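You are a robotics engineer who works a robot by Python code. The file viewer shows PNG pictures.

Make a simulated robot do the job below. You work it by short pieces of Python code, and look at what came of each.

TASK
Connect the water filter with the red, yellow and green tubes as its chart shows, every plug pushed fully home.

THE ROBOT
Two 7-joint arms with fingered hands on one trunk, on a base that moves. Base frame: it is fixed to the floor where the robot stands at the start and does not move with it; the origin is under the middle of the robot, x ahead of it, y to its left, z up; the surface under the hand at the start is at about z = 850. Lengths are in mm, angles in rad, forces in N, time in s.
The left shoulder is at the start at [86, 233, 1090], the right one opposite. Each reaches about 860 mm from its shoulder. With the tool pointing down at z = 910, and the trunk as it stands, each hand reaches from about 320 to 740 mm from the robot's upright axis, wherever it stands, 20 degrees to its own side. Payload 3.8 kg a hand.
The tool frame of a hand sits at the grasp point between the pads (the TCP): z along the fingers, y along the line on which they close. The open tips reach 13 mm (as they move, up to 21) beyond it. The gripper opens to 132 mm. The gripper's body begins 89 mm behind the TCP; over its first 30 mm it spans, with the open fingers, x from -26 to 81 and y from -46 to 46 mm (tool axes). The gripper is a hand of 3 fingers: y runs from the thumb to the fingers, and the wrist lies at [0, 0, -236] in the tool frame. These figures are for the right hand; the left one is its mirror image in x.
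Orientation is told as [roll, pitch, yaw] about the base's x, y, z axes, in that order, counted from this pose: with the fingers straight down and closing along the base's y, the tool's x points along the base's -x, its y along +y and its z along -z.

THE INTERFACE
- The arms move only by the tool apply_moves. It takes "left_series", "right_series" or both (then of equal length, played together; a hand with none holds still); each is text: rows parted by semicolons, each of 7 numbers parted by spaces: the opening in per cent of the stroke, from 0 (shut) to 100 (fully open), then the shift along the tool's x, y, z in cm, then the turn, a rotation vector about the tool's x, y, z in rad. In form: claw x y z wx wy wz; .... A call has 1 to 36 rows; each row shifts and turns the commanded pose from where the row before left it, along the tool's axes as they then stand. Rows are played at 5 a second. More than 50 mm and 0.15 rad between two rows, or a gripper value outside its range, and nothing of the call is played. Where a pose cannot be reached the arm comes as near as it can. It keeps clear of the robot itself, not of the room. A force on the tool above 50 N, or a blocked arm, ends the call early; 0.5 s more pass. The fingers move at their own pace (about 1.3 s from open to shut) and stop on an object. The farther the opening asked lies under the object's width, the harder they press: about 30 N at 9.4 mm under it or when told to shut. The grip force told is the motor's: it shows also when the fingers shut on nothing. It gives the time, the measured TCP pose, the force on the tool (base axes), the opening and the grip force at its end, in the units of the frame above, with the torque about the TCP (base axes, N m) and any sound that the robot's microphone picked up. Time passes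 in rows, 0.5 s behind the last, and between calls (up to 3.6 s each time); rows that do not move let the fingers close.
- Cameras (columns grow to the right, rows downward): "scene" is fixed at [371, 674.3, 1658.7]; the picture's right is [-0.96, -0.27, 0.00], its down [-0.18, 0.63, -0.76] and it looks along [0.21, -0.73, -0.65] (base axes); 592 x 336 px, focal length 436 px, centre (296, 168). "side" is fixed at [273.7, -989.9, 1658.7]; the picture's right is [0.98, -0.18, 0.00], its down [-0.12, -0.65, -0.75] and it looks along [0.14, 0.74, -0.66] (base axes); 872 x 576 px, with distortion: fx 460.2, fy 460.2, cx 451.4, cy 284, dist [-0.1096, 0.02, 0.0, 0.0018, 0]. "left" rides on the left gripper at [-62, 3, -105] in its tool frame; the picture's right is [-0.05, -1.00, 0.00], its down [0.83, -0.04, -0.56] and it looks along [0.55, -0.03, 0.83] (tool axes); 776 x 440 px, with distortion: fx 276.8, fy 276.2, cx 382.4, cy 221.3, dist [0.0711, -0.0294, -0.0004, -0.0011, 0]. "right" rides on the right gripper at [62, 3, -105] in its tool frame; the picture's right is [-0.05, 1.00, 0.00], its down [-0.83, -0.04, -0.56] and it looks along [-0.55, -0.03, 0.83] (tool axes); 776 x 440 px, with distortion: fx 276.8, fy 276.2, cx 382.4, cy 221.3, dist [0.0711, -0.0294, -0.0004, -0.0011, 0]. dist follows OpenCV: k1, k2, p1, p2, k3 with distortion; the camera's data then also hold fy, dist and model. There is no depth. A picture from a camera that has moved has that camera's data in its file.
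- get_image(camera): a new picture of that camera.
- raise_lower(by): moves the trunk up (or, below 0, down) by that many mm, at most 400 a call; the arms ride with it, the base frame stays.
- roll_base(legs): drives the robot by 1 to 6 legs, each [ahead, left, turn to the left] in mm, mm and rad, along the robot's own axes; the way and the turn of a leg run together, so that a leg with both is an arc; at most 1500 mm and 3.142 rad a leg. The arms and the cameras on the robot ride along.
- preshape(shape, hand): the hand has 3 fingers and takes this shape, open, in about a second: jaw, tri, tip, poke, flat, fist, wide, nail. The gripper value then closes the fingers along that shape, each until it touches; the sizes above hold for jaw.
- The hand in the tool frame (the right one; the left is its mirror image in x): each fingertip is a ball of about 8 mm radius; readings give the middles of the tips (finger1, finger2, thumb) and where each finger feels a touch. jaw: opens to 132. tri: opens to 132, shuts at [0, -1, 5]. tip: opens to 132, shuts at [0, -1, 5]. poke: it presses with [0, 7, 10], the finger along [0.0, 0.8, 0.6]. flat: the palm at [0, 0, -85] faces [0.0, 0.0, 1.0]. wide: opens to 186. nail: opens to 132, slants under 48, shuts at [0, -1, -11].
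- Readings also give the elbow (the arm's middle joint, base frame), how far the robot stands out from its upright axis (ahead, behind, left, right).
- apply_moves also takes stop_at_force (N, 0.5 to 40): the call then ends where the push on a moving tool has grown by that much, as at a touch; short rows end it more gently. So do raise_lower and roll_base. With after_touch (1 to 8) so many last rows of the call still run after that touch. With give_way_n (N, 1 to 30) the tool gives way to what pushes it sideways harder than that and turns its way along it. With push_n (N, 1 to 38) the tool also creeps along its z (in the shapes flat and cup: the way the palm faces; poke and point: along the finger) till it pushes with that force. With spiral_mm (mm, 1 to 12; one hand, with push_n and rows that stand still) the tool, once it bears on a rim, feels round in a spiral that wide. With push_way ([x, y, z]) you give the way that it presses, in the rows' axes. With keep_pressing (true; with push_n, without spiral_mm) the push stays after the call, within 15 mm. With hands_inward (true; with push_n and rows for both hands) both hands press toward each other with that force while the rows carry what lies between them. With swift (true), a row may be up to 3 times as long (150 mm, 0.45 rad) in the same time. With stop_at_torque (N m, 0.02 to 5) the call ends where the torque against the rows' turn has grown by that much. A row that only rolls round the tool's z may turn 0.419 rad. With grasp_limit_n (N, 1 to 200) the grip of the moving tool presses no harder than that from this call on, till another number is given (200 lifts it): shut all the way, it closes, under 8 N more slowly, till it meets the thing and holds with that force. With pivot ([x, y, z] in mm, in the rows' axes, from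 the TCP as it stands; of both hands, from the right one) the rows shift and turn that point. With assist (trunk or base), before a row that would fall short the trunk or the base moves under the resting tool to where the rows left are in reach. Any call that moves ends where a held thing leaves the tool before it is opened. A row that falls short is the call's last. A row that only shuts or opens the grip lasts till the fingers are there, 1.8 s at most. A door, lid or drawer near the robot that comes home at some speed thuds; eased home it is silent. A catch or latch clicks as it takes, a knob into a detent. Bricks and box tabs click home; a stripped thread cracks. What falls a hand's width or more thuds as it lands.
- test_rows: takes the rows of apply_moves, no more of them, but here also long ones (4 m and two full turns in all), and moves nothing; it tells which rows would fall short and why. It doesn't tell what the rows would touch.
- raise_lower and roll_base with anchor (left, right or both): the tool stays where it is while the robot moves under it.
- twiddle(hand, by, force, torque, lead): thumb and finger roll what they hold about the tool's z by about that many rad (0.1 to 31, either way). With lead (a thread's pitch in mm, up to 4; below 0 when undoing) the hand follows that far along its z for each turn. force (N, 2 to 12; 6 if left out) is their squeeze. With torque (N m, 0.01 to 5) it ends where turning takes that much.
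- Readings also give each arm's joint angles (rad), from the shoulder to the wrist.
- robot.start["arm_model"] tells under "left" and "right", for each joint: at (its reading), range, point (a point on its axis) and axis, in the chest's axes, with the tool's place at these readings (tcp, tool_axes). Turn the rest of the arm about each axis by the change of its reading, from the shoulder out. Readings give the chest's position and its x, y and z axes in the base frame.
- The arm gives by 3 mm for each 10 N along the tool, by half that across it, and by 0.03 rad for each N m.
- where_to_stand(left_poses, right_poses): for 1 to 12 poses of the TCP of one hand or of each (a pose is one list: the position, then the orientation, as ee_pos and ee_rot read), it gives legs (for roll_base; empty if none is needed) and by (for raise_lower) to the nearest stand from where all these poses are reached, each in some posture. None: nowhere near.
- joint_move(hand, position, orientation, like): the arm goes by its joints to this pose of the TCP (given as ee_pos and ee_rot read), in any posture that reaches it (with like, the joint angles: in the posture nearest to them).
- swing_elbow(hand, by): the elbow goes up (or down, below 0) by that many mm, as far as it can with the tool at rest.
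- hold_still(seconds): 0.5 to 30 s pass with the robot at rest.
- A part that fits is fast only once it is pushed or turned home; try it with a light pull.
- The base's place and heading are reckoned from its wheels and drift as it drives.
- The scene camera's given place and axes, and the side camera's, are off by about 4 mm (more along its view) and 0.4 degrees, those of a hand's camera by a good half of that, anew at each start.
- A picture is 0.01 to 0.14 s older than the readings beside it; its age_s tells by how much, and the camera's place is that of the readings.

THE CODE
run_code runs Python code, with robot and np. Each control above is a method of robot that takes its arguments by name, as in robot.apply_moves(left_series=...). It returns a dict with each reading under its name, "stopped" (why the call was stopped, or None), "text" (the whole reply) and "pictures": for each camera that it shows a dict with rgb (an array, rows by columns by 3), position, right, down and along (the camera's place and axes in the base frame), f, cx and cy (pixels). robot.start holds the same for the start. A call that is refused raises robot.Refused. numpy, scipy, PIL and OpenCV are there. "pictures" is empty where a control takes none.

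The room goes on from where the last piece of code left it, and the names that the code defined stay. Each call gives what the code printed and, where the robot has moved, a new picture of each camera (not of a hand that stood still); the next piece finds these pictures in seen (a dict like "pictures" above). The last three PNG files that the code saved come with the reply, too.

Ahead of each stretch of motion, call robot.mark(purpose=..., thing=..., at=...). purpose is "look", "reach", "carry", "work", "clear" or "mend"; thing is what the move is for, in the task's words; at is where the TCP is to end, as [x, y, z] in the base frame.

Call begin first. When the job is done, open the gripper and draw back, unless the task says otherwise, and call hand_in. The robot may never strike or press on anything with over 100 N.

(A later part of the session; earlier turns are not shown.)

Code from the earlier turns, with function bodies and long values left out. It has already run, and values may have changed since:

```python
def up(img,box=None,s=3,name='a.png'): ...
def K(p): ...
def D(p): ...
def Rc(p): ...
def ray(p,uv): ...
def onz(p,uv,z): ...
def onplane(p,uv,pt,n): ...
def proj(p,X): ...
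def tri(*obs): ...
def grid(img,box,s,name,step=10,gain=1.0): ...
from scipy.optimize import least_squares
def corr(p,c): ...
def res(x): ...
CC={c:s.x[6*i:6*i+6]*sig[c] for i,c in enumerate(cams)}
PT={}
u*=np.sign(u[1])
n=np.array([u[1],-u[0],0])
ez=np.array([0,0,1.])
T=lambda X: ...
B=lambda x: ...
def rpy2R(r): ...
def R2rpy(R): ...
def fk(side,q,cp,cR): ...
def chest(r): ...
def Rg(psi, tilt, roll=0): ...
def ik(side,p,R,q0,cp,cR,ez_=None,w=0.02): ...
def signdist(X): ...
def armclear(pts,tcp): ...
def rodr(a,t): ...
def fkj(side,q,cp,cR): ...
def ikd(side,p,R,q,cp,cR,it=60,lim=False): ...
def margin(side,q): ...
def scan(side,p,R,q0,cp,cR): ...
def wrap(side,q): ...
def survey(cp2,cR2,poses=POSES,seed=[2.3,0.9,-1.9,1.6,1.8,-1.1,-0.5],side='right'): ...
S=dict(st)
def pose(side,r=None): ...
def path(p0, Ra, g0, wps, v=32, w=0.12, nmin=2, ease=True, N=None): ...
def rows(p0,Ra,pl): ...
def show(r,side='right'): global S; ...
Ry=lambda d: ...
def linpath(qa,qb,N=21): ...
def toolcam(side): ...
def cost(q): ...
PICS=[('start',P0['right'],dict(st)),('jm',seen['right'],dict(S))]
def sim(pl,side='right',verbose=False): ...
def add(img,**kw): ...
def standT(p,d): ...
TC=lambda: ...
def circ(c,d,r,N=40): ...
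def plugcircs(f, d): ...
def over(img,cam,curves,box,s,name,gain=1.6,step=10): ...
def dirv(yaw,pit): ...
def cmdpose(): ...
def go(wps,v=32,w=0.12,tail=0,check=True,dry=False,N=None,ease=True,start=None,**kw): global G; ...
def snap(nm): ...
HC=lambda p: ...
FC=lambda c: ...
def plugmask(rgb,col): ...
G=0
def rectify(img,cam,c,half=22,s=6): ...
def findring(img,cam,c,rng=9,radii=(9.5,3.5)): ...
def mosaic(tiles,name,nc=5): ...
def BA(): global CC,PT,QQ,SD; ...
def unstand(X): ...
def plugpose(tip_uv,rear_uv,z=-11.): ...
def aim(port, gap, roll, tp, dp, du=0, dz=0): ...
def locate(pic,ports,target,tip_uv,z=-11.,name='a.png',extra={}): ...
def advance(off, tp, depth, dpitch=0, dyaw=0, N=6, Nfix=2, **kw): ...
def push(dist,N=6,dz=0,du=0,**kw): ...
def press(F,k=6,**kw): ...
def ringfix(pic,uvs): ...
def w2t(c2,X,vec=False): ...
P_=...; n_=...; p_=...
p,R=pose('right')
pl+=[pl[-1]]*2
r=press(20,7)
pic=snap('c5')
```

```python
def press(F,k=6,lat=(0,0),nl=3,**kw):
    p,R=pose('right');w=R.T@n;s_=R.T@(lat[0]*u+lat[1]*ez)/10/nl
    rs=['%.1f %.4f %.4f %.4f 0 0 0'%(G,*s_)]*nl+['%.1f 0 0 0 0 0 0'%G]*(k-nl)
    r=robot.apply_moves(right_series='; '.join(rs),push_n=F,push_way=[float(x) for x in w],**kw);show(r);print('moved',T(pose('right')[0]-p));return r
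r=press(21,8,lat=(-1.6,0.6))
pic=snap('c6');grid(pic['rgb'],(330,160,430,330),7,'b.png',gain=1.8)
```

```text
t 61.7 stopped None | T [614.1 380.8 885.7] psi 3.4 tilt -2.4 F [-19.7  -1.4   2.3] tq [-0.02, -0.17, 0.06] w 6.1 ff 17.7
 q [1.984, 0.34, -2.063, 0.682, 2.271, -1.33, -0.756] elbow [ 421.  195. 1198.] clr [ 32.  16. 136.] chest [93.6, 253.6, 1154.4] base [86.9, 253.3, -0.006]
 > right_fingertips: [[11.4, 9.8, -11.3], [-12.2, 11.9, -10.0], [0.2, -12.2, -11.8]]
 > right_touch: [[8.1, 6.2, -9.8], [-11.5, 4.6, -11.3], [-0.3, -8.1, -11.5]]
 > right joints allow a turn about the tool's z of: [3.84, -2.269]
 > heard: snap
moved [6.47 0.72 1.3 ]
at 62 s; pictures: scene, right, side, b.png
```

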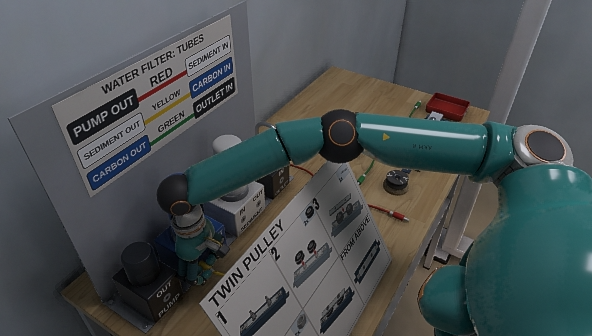

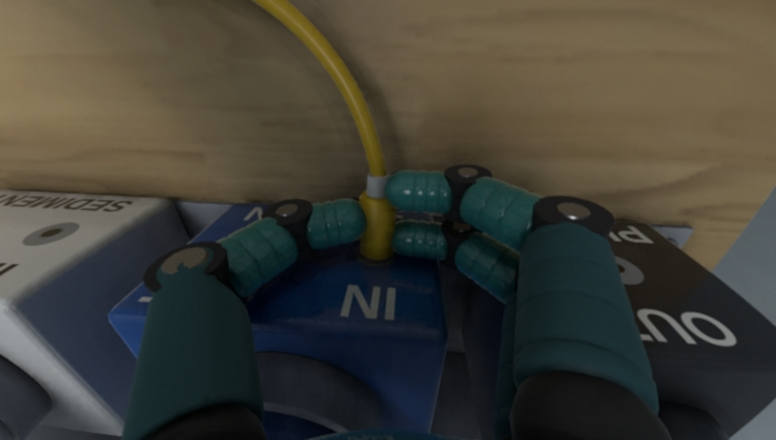

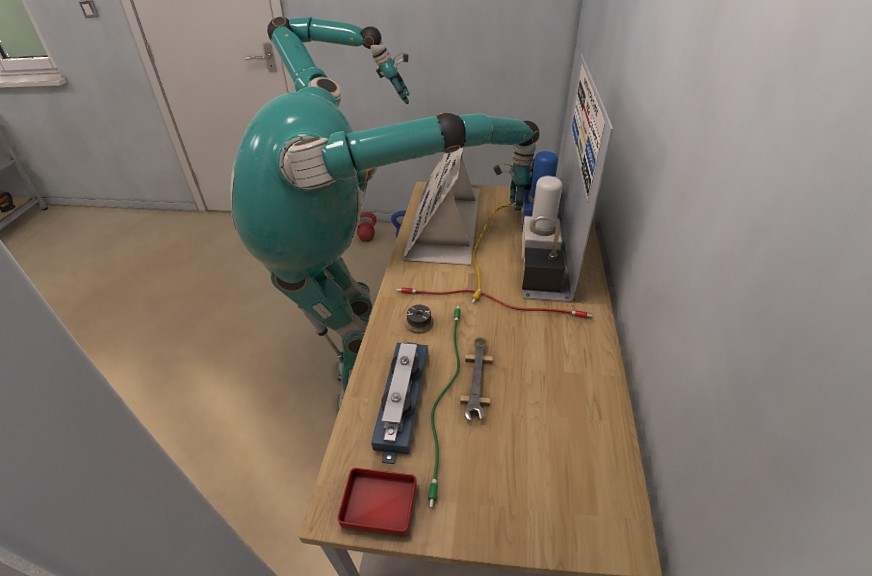

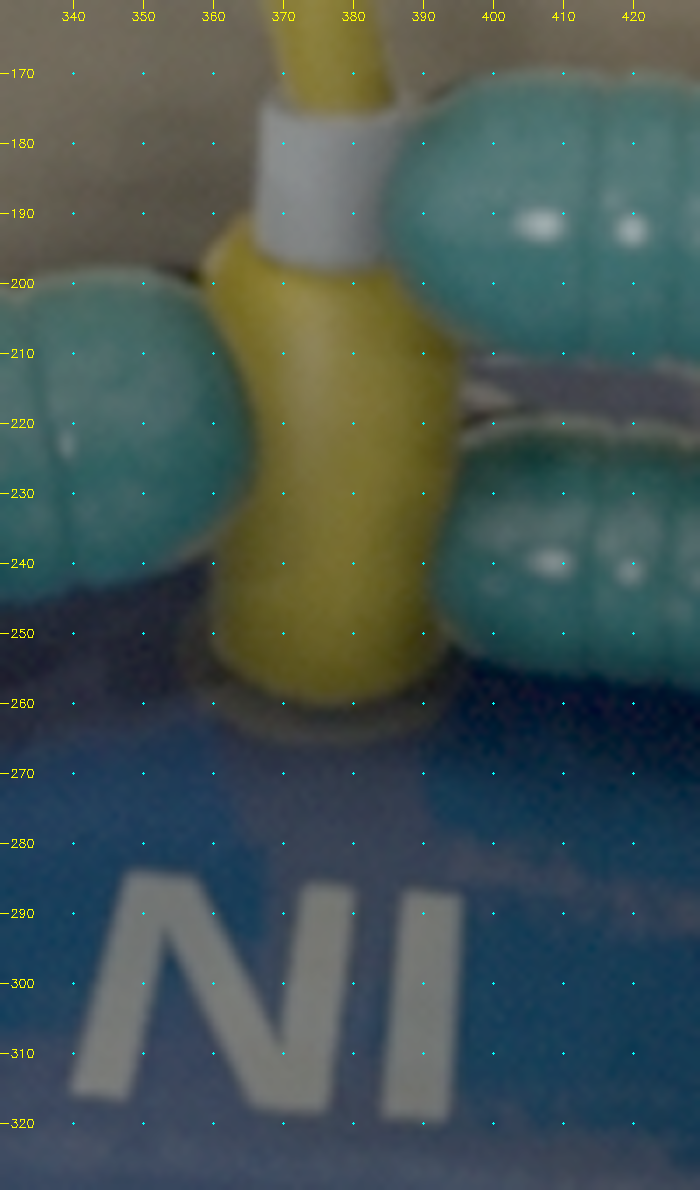

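```python
grid(seen['side']['rgb'],(440,250,530,330),12,'a.png',gain=1.1)
for uv in [(480.3,291.5),(474.5,303)]: print(T(onz(FC('side'),uv,858)))
```

```text
[527.69   4.56 858.  ]
[516.01 -39.85 858.  ]
at 62 s; pictures: a.png
```

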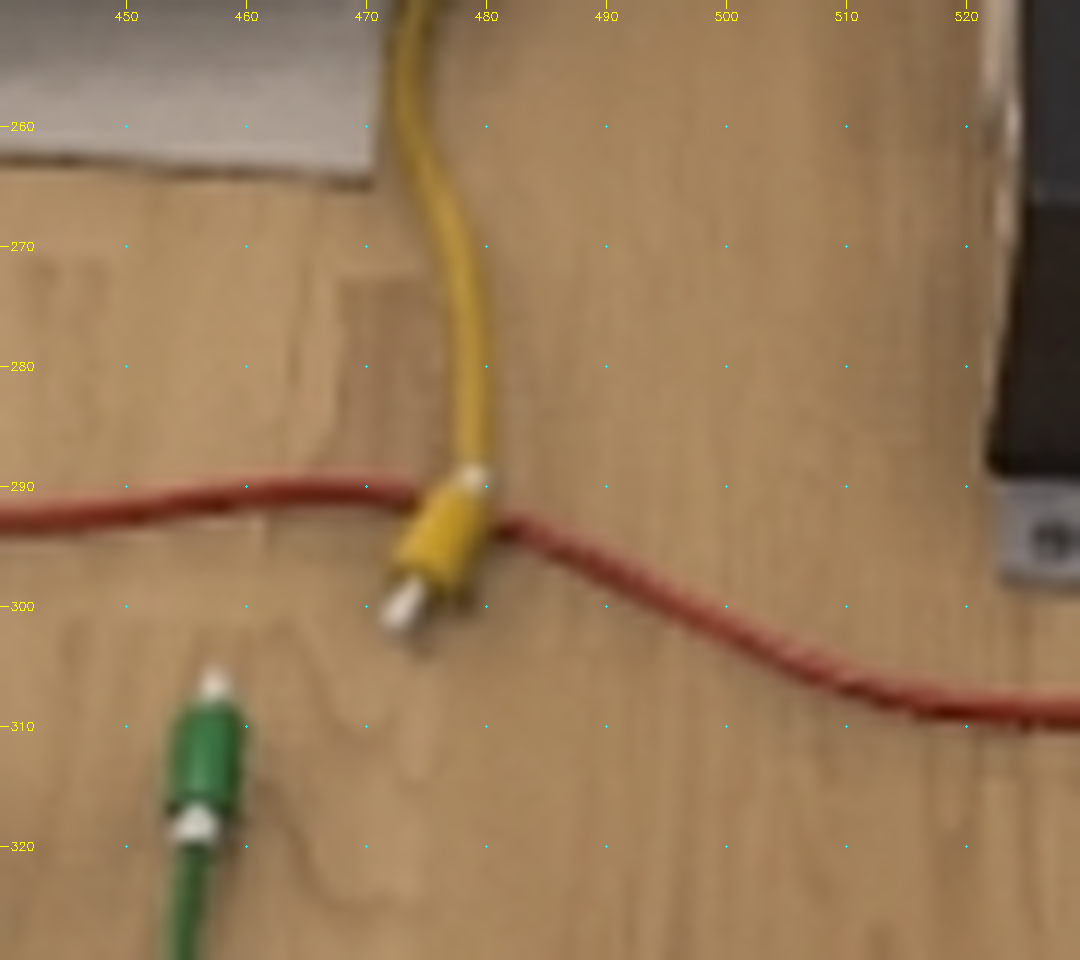

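```python
def tug(dist=7):
    p,R=pose('right');s_=R.T@(-n*dist)/10/3
    r=robot.apply_moves(right_series='; '.join(['0 %.4f %.4f %.4f 0 0 0'%tuple(s_)]*3+['0 0 0 0 0 0 0']*2));show(r);print('moved',T(pose('right')[0]-p));return r
r=tug(7)
pic=snap('c7');grid(pic['rgb'],(330,160,430,330),7,'b.png',gain=1.8)
```

```text
t 62.8 stopped None | T [611.5 378.6 886.3] psi 3.4 tilt -2.0 F [-6.3  3.2  0.1] tq [-0.05, -0.01, 0.08] w 6.1 ff 18.1
 q [1.997, 0.361, -2.059, 0.735, 2.258, -1.307, -0.73] elbow [ 423.  191. 1201.] clr [ 37.  23. 135.] chest [96.8, 253.5, 1155.3] base [87.2, 253.3, -0.004]
 > right_fingertips: [[11.4, 9.8, -11.3], [-12.2, 11.9, -10.0], [0.2, -12.2, -11.8]]
 > right_touch: [[7.7, 5.9, -8.8], [-11.2, 6.0, -10.5], [0.3, -7.8, -12.2]]
 > right joints allow a turn about the tool's z of: [3.84, -2.269]
moved [-2.56 -2.24  0.6 ]
at 63 s; pictures: scene, side, b.png
```

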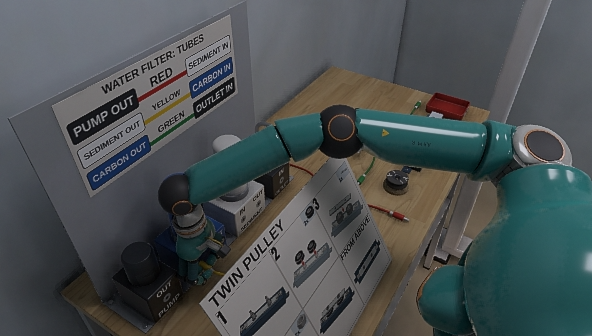

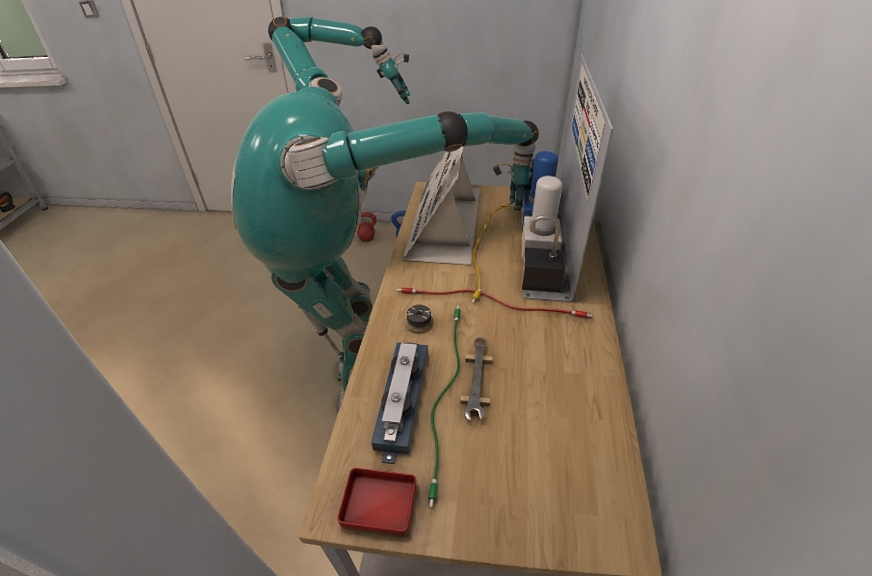

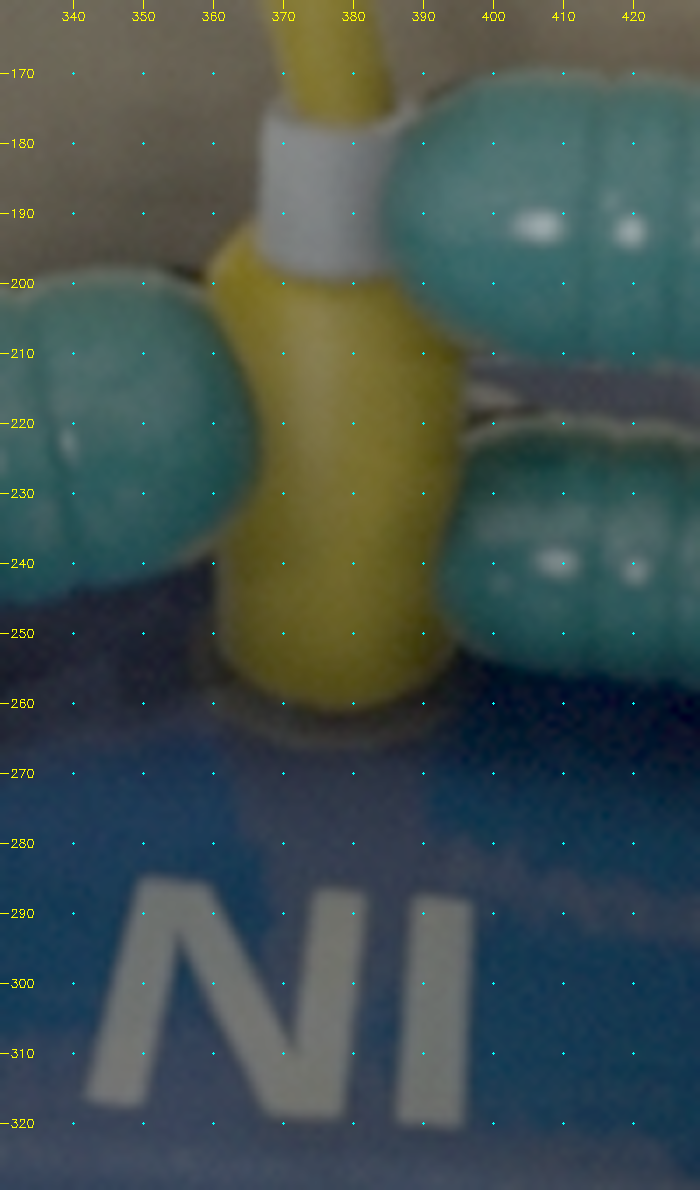

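```python
def tug(dist=7,du=0):
    p,R=pose('right');s_=R.T@(-n*dist+u*du)/10/3
    r=robot.apply_moves(right_series='; '.join(['0 %.4f %.4f %.4f 0 0 0'%tuple(s_)]*3+['0 0 0 0 0 0 0']*2));show(r);print('moved',T(pose('right')[0]-p));return r
r=tug(5.5,2)
pic=snap('c8');grid(pic['rgb'],(330,160,430,330),7,'b.png',gain=1.8)
```

```text
t 63.9 stopped None | T [611.  378.7 886.4] psi 3.1 tilt -1.9 F [3.1 0.3 0.5] tq [0.04, 0.12, 0.01] w 5.8 ff 17.6
 q [2.0, 0.365, -2.058, 0.747, 2.253, -1.306, -0.716] elbow [ 423.  189. 1208.] clr [ 38.  23. 133.] chest [96.5, 253.2, 1155.5] base [87.1, 253.3, -0.006]
 > right_fingertips: [[11.4, 9.8, -11.3], [-12.2, 11.9, -10.0], [0.2, -12.2, -11.8]]
 > right_touch: [[8.4, 5.1, -8.3], [-10.5, 5.6, -10.8], [-1.1, -7.3, -11.8]]
 > right joints allow a turn about the tool's z of: [3.84, -2.269]
moved [-0.57  0.14  0.1 ]
at 64 s; pictures: scene, side, b.png
```

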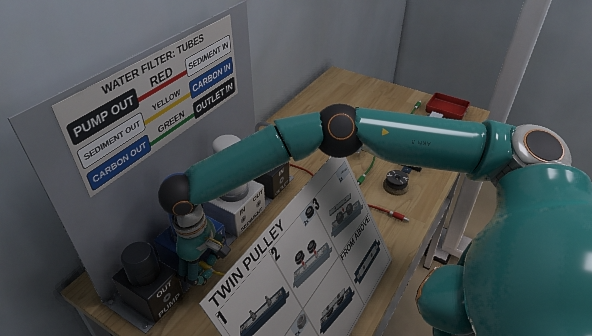

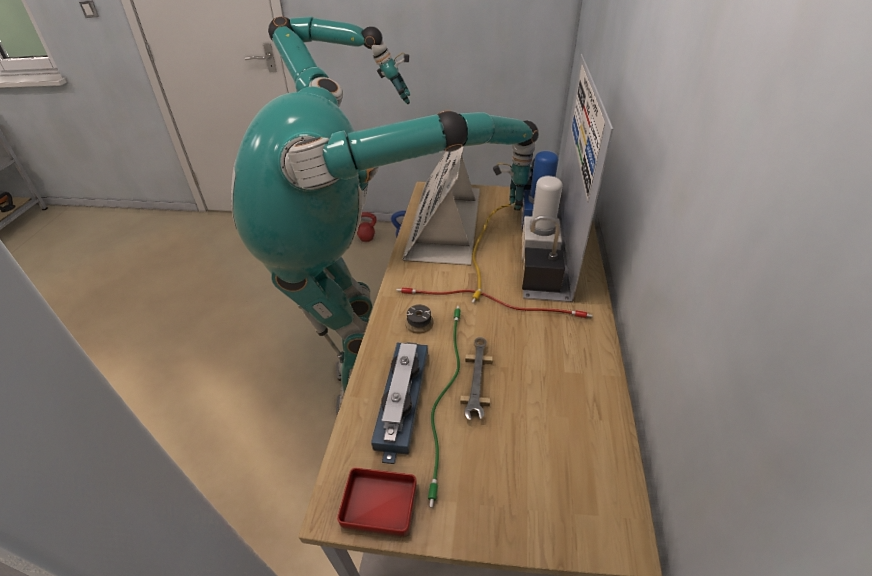

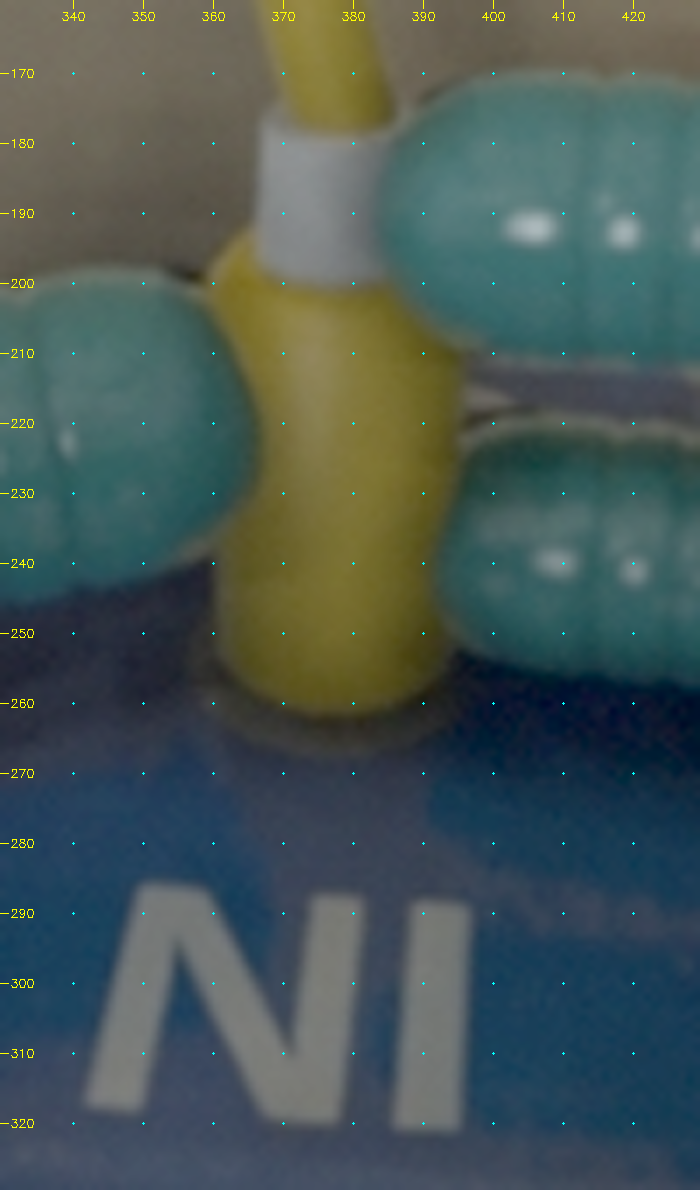

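```python
robot.mark(purpose='clear',thing='yellow tube plug in CARBON IN',at=list(B((590,378,925))))
r=robot.apply_moves(right_series='24 0 0 0 0 0 0');G=24;show(r)
p,R=pose('right')
wps=[(p-6*n+ez*14,R,24),(B((588,372,930)),Rg(-5,0,-2),24),(B((572,290,945)),Rg(-45,0),22),(B((560,140,935)),Rg(-85,0),20),(B((524,8,895)),Rg(-112,0),18.5)]
pl=go(wps,v=30,w=0.13,dry=True)
```

```text
t 65.1 stopped None | T [610.2 380.1 884.8] psi 3.1 tilt -1.8 F [0.1 0.3 0.1] tq [0.01, 0.0, 0.02] w 30.3 ff 0.1
 q [2.002, 0.367, -2.059, 0.754, 2.253, -1.302, -0.712] elbow [ 421.  189. 1208.] clr [ 39.  24. 132.] chest [96.1, 253.3, 1155.5] base [87.1, 253.3, -0.006]
 > right_fingertips: [[12.5, 23.3, -10.8], [-11.5, 23.6, -11.1], [-0.1, -25.2, -10.3]]
 > right joints allow a turn about the tool's z of: [3.84, -2.269]
[606. 380. 894.] 0 [ 2.02  0.38 -2.06  0.79  2.25 -1.3  -0.7 ] [ 422.  188. 1214.] 31
[597. 377. 915.] 0 [ 2.09  0.46 -2.06  0.94  2.26 -1.26 -0.58] [ 424.  169. 1243.] 55
[586. 370. 932.] 0 [ 2.16  0.53 -2.08  1.1   2.27 -1.19 -0.41] [ 423.  149. 1270.] 72
[580. 361. 936.] 0 [ 2.19  0.57 -2.11  1.18  2.28 -1.16 -0.28] [ 422.  138. 1282.] 78
[577. 348. 940.] 0 [ 2.21  0.61 -2.13  1.24  2.29 -1.12 -0.15] [ 421.  126. 1292.] 82
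[575. 333. 943.] 0 [ 2.24  0.66 -2.16  1.31  2.3  -1.09 -0.04] [ 420.  113. 1302.] 86
[574. 316. 944.] 0 [ 2.27  0.7  -2.2   1.37  2.3  -1.06  0.07] [ 418.   99. 1311.] 88
[573. 297. 945.] 0 [ 2.29  0.75 -2.24  1.43  2.31 -1.02  0.18] [ 416.   85. 1320.] 89
[571. 278. 945.] 0 [ 2.32  0.79 -2.28  1.49  2.31 -0.99  0.29] [ 412.   71. 1328.] 87
[569. 254. 944.] 0 [ 2.34  0.84 -2.33  1.55  2.31 -0.96  0.39] [ 408.   55. 1335.] 85
[567. 227. 943.] 0 [ 2.37  0.89 -2.39  1.61  2.31 -0.93  0.48] [ 404.   37. 1342.] 84
[566. 198. 940.] 0 [ 2.4   0.95 -2.44  1.66  2.3  -0.9   0.57] [ 398.   18. 1347.] 82
[564. 170. 938.] 0 [ 2.43  1.   -2.51  1.71  2.29 -0.87  0.65] [ 392.    0. 1352.] 80
[560. 142. 935.] 0 [ 2.45  1.06 -2.57  1.75  2.28 -0.84  0.74] [ 386.  -17. 1355.] 76
[556. 116. 931.] 0 [ 2.45  1.14 -2.57  1.79  2.2  -0.86  0.84] [ 380.  -44. 1349.] 72
[549.  89. 925.] 0 [ 2.44  1.23 -2.57  1.82  2.12 -0.87  0.94] [ 373.  -71. 1341.] 69
[542.  63. 916.] 0 [ 2.43  1.32 -2.57  1.86  2.04 -0.88  1.03] [ 364.  -97. 1332.] 73
[534.  37. 907.] 0 [ 2.41  1.41 -2.57  1.89  1.97 -0.89  1.11] [ 353. -122. 1320.] 81
[527.  17. 899.] 0 [ 2.39  1.48 -2.57  1.91  1.91 -0.9   1.17] [ 343. -139. 1311.] 91
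[524.   8. 895.] 0 [ 2.38  1.51 -2.57  1.92  1.89 -0.91  1.2 ] [ 338. -147. 1307.] 97
sim: rows 20 err 0.0 clr 31 margin 0.0 q [ 2.38  1.51 -2.57  1.92  1.89 -0.91  1.2 ] elbow [ 338. -147. 1307.]
at 65 s; pictures: scene, right, side
```

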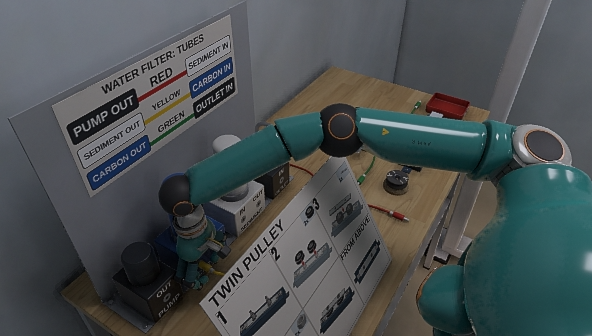

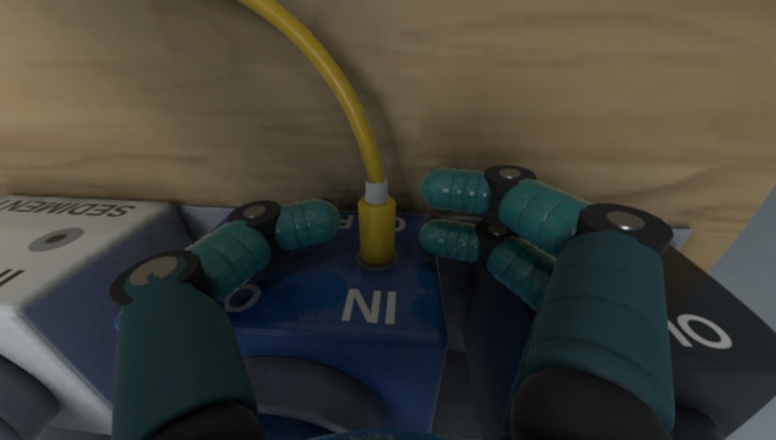

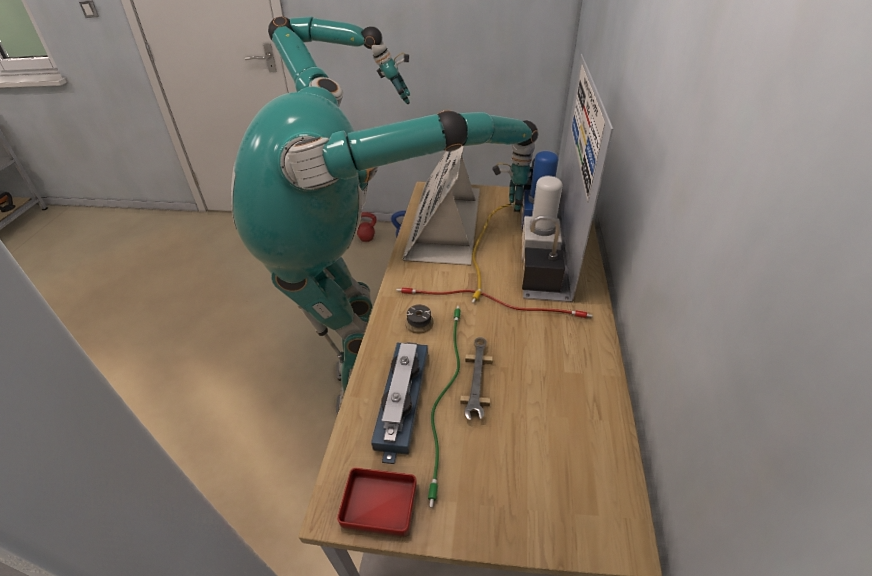

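```python
pic=seen['right'];PICS.append(('c9',pic,dict(S)))
uv,d,scr,kk,vis=findring(pic['rgb'],HC(pic),PT['sed_in'],rng=5);uv2,d2,scr2,k2,vis2=findring(pic['rgb'],HC(pic),PT['car_in'],rng=4,radii=(9.5,));print(uv,uv2,scr2,k2)
c2=ringfix(pic,dict(sed_in=uv,car_in=uv2-[0,0.5]))
over(pic['rgb'],c2,plugcircs(PT['car_in'],n)[2:]+[circ(PT['car_in'],n,9.5)],(340,165,420,285),9,'a.png',gain=1.9)
grid(pic['rgb'],(340,165,420,285),9,'b.png',gain=1.9)
```

```text
[ 56.   238.25] [376.78 255.12] 0.5664157982673738 3.188861789680775
at 65 s; pictures: a.png, b.png
```

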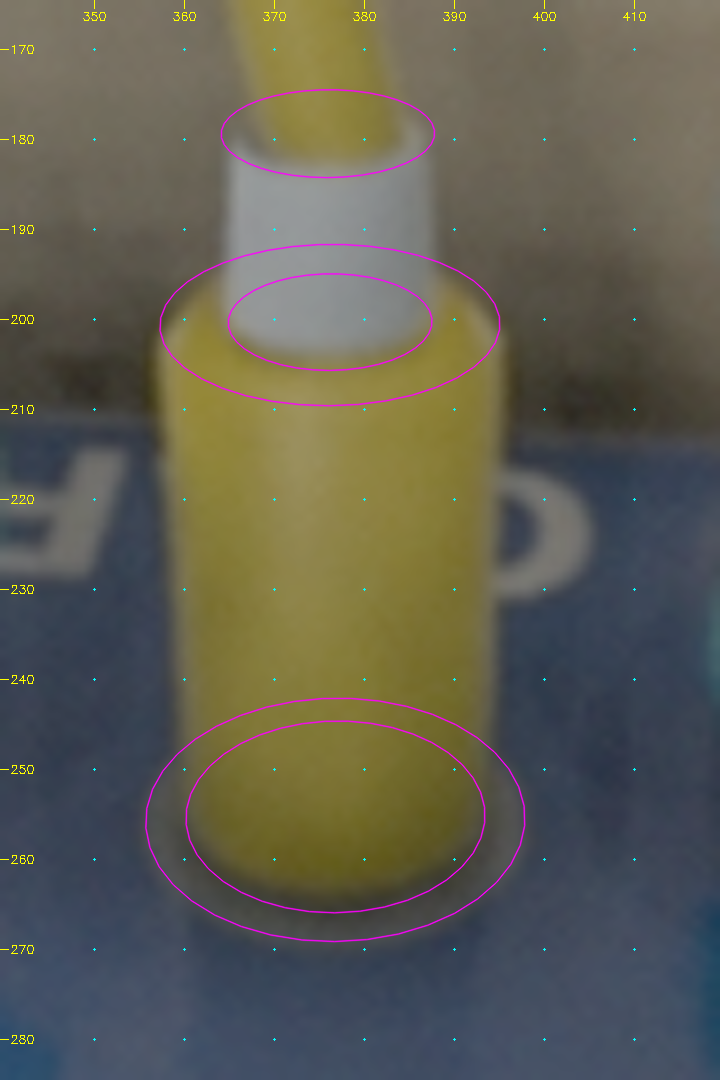

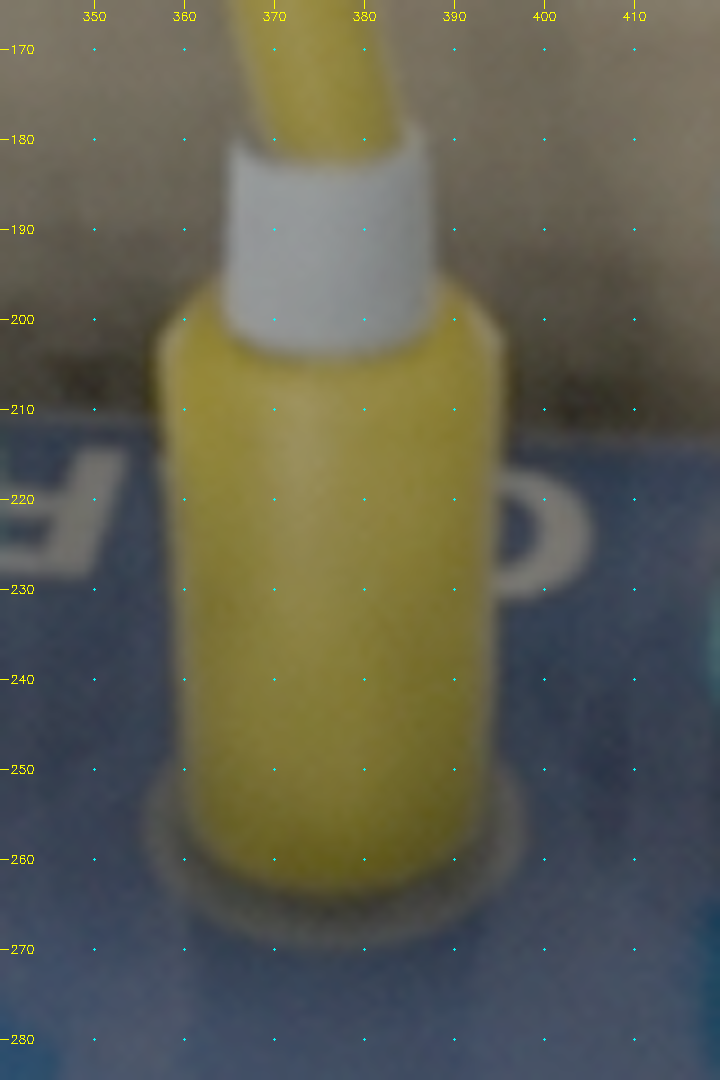

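```python
robot.mark(purpose='reach',thing='second yellow tube plug',at=list(B((520,-8,850))))
r=go(wps,v=30,w=0.13)
```

```text
sim: rows 20 err 0.0 clr 31 margin 0.0 q [ 2.38  1.51 -2.57  1.92  1.89 -0.91  1.2 ] elbow [ 338. -147. 1307.]
t 69.6 stopped None | T [522.9   8.  893.6] psi -112.1 tilt -0.2 F [-0.3 -0.3  0. ] tq [-0.01, -0.01, 0.0] w 24.4 ff 0.0
 q [2.121, 1.632, -2.182, 1.943, 1.773, -1.065, 1.248] elbow [ 330. -176. 1270.] clr [241.  97.  96.] chest [97.5, 253.5, 1152.3] base [87.1, 253.3, -0.006]
 > right_fingertips: [[11.9, 19.1, -9.9], [-11.8, 20.7, -10.5], [-0.3, -22.0, -12.4]]
 > right joints allow a turn about the tool's z of: [1.745, -4.189]
at 70 s; pictures: scene, right, side
```

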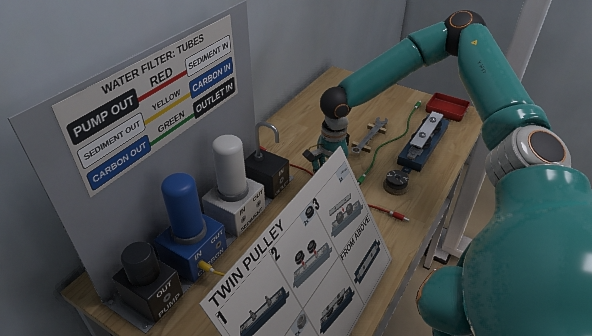

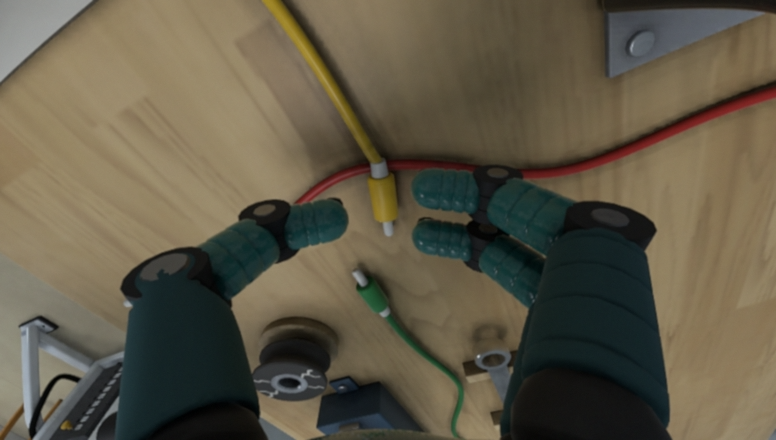

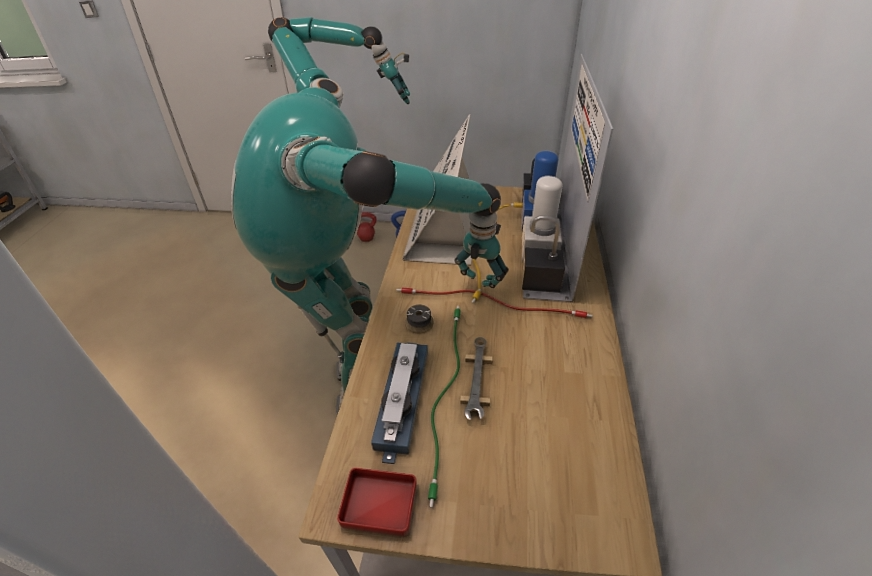

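```python
pic=seen['right'];PICS.append(('y2h',pic,dict(S)))
grid(pic['rgb'],(320,130,450,260),9,'a.png',gain=1.6)
grid(seen['side']['rgb'],(455,275,500,315),22,'b.png',gain=1.1,step=5)
print(proj(HC(pic),[PT['G1tip'],PT['G1collar'],PT['ring'],PT['screw_fr'],PT['pulley']]))
grid(pic['rgb'],(330,250,530,380),6,'c.png',gain=1.6)
```

```text
[[356.46 271.89]
 [385.46 313.91]
 [493.93 359.39]
 [639.49  51.66]
 [292.25 381.57]]
at 70 s; pictures: a.png, b.png, c.png
```

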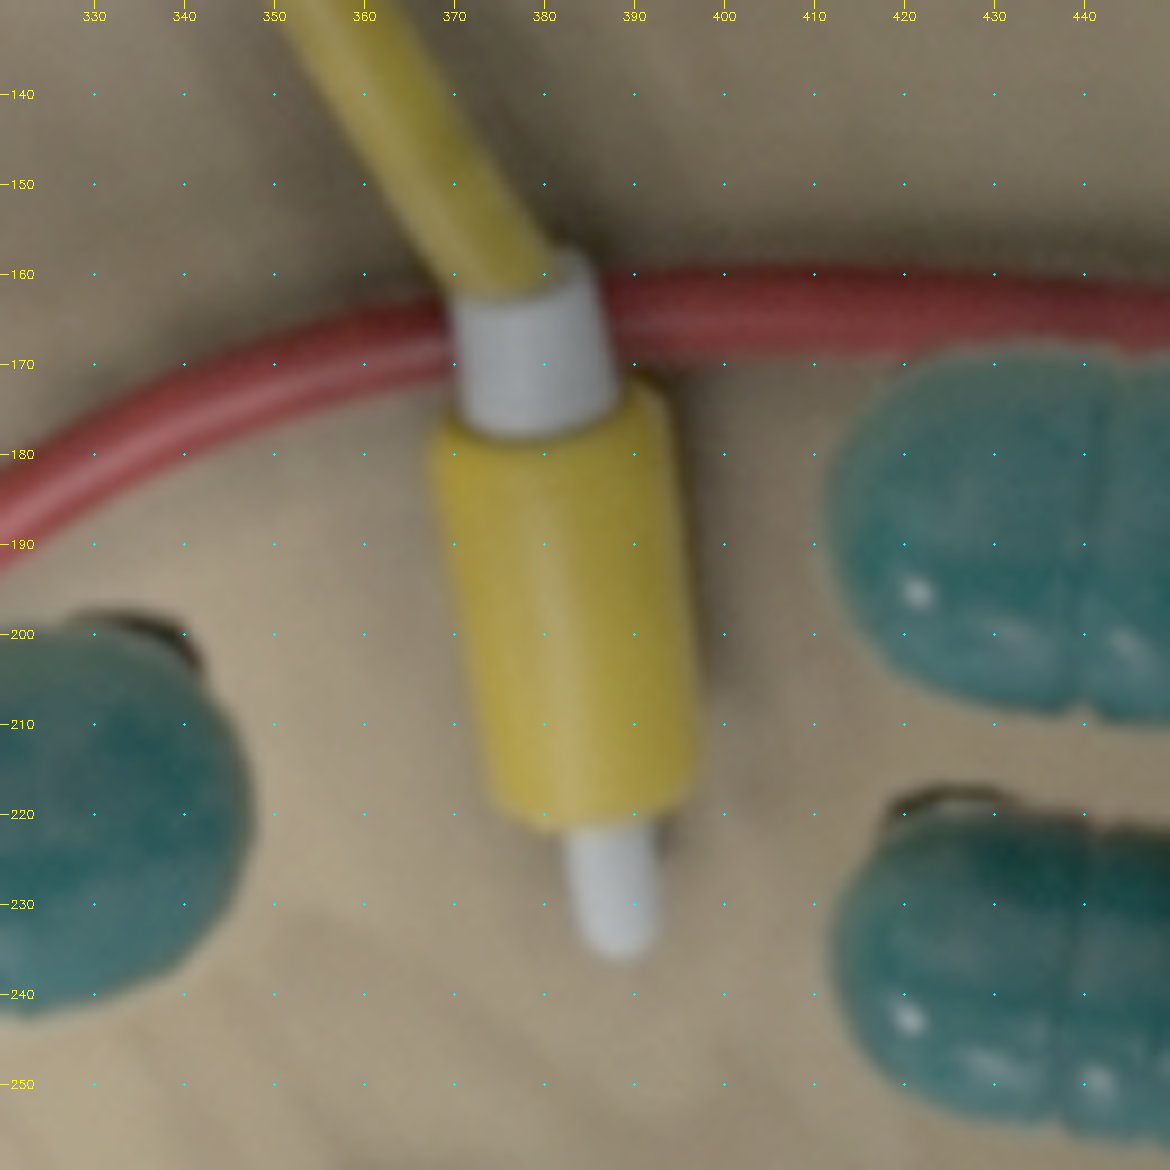

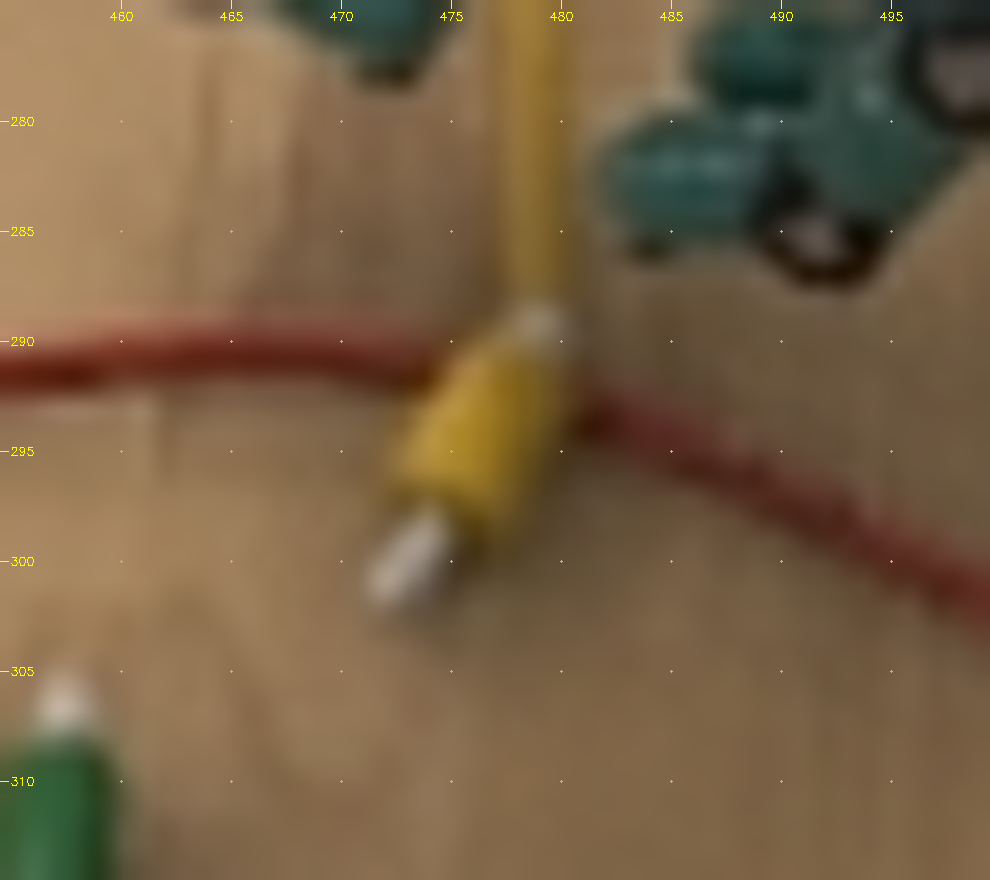

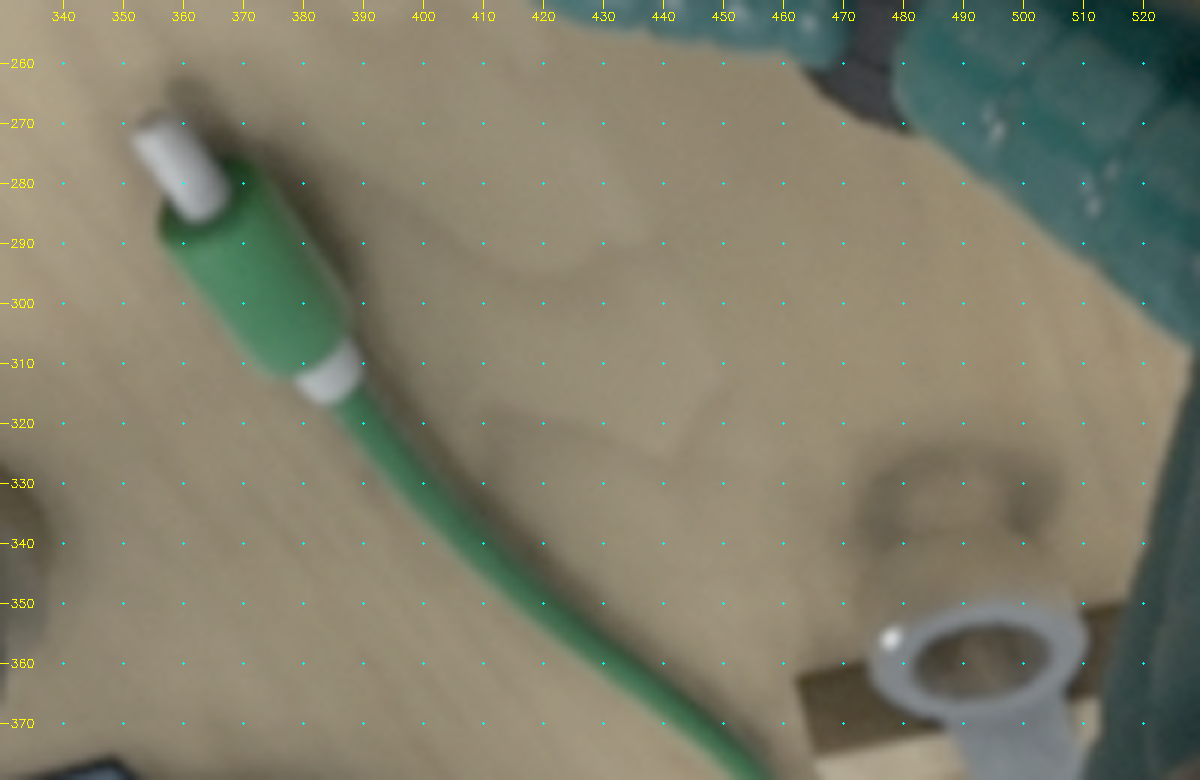

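```python
cam=corr(pic,CC['right'])
for z in [857.5,859]:
    t=onz(cam,(388.2,231.2),z);b=onz(cam,(379.3,174.3),z);print(z,T(t),T(b),np.linalg.norm(t-b))
t=onz(cam,(388.2,231.2),857.5);b=onz(cam,(379.3,174.3),858.5);d=t-b;d[2]=0;d/=np.linalg.norm(d);psi=np.degrees(np.arctan2(d@u,d@n));f=(t-11*d+b+28.5*d)/2
g=f-18*d;g[2]=846.7;Rq=Rg(psi,0);print(psi,T(f),T(g))
for uv in [(300,203),(320,188),(340,176.5),(360,168.5),(390,164.5),(420,164),(450,165.5),(530,174)]:
    print(uv,Rq.T@(onz(cam,uv,853)-g))
```

```text
857.5 [509.04 -31.24 857.5 ] [520.7    6.34 857.5 ] 39.34860347087046
859 [509.46 -30.24 859.  ] [521.     6.94 859.  ] 38.93320518549857
-107.34605479044295 [512.36 -20.6  858.  ] [517.73  -3.42 846.7 ]
(300, 203) [ -4.08 -50.68  -6.3 ]
(320, 188) [  4.22 -36.11  -6.3 ]
(340, 176.5) [  9.86 -22.89  -6.3 ]
(360, 168.5) [ 13.15 -10.66  -6.3 ]
(390, 164.5) [13.24  6.37 -6.3 ]
(420, 164) [11.22 22.99 -6.3 ]
(450, 165.5) [ 7.98 39.5  -6.3 ]
(530, 174) [-3.63 83.79 -6.3 ]
at 70 s; pictures: none, as the robot has not moved
```

```python
g1=g+11.5*d
r=go([(g1+ez*16,Rq,18.5),(g1+ez*1.8,Rq,18.5)],v=12,w=0.06,stop_at_force=3)
if not r['stopped']:
    r=go([(g+ez*1.3,Rq,18.5)],N=3,ease=False,stop_at_force=3)
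pic=snap('y2g');grid(pic['rgb'],(300,130,480,290),7,'a.png',gain=1.8)
```

```text
sim: rows 7 err 0.0 clr 98 margin 0.34 q [ 2.02  1.63 -2.23  1.94  1.71 -0.95  1.15] elbow [ 331. -178. 1256.]
t 72.2 stopped None | T [514.4 -14.8 849.4] psi -107.6 tilt 0.0 F [-0.1 -0.1  0. ] tq [0.01, -0.04, 0.03] w 24.4 ff 0.1
 q [1.934, 1.642, -2.129, 1.937, 1.689, -0.969, 1.162] elbow [ 329. -183. 1253.] clr [240. 114. 114.] chest [96.1, 254.2, 1154.0] base [87.1, 253.3, -0.006]
 > right_fingertips: [[11.9, 19.1, -9.9], [-11.8, 20.7, -10.5], [-0.3, -22.0, -12.4]]
 > right joints allow a turn about the tool's z of: [1.745, -4.189]
sim: rows 3 err 0.0 clr 106 margin 0.44 q [ 1.93  1.61 -2.12  1.92  1.7  -0.97  1.18] elbow [ 337. -175. 1250.]
t 73.1 stopped None | T [518.2  -3.2 848.1] psi -107.0 tilt 0.0 F [-0.   0.1  1.5] tq [0.0, -0.03, -0.02] w 24.5 ff 0.0
 q [1.93, 1.609, -2.121, 1.93, 1.691, -0.963, 1.18] elbow [ 333. -176. 1253.] clr [236. 106. 106.] chest [95.9, 254.2, 1154.0] base [87.1, 253.3, -0.006]
 > right_fingertips: [[12.5, 19.6, -11.4], [-11.8, 20.7, -10.5], [-0.3, -22.0, -12.4]]
 > right_touch: [-, [-11.4, 15.3, -2.5], -]
 > right joints allow a turn about the tool's z of: [1.745, -4.189]
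at 73 s; pictures: scene, right, side, a.png
```

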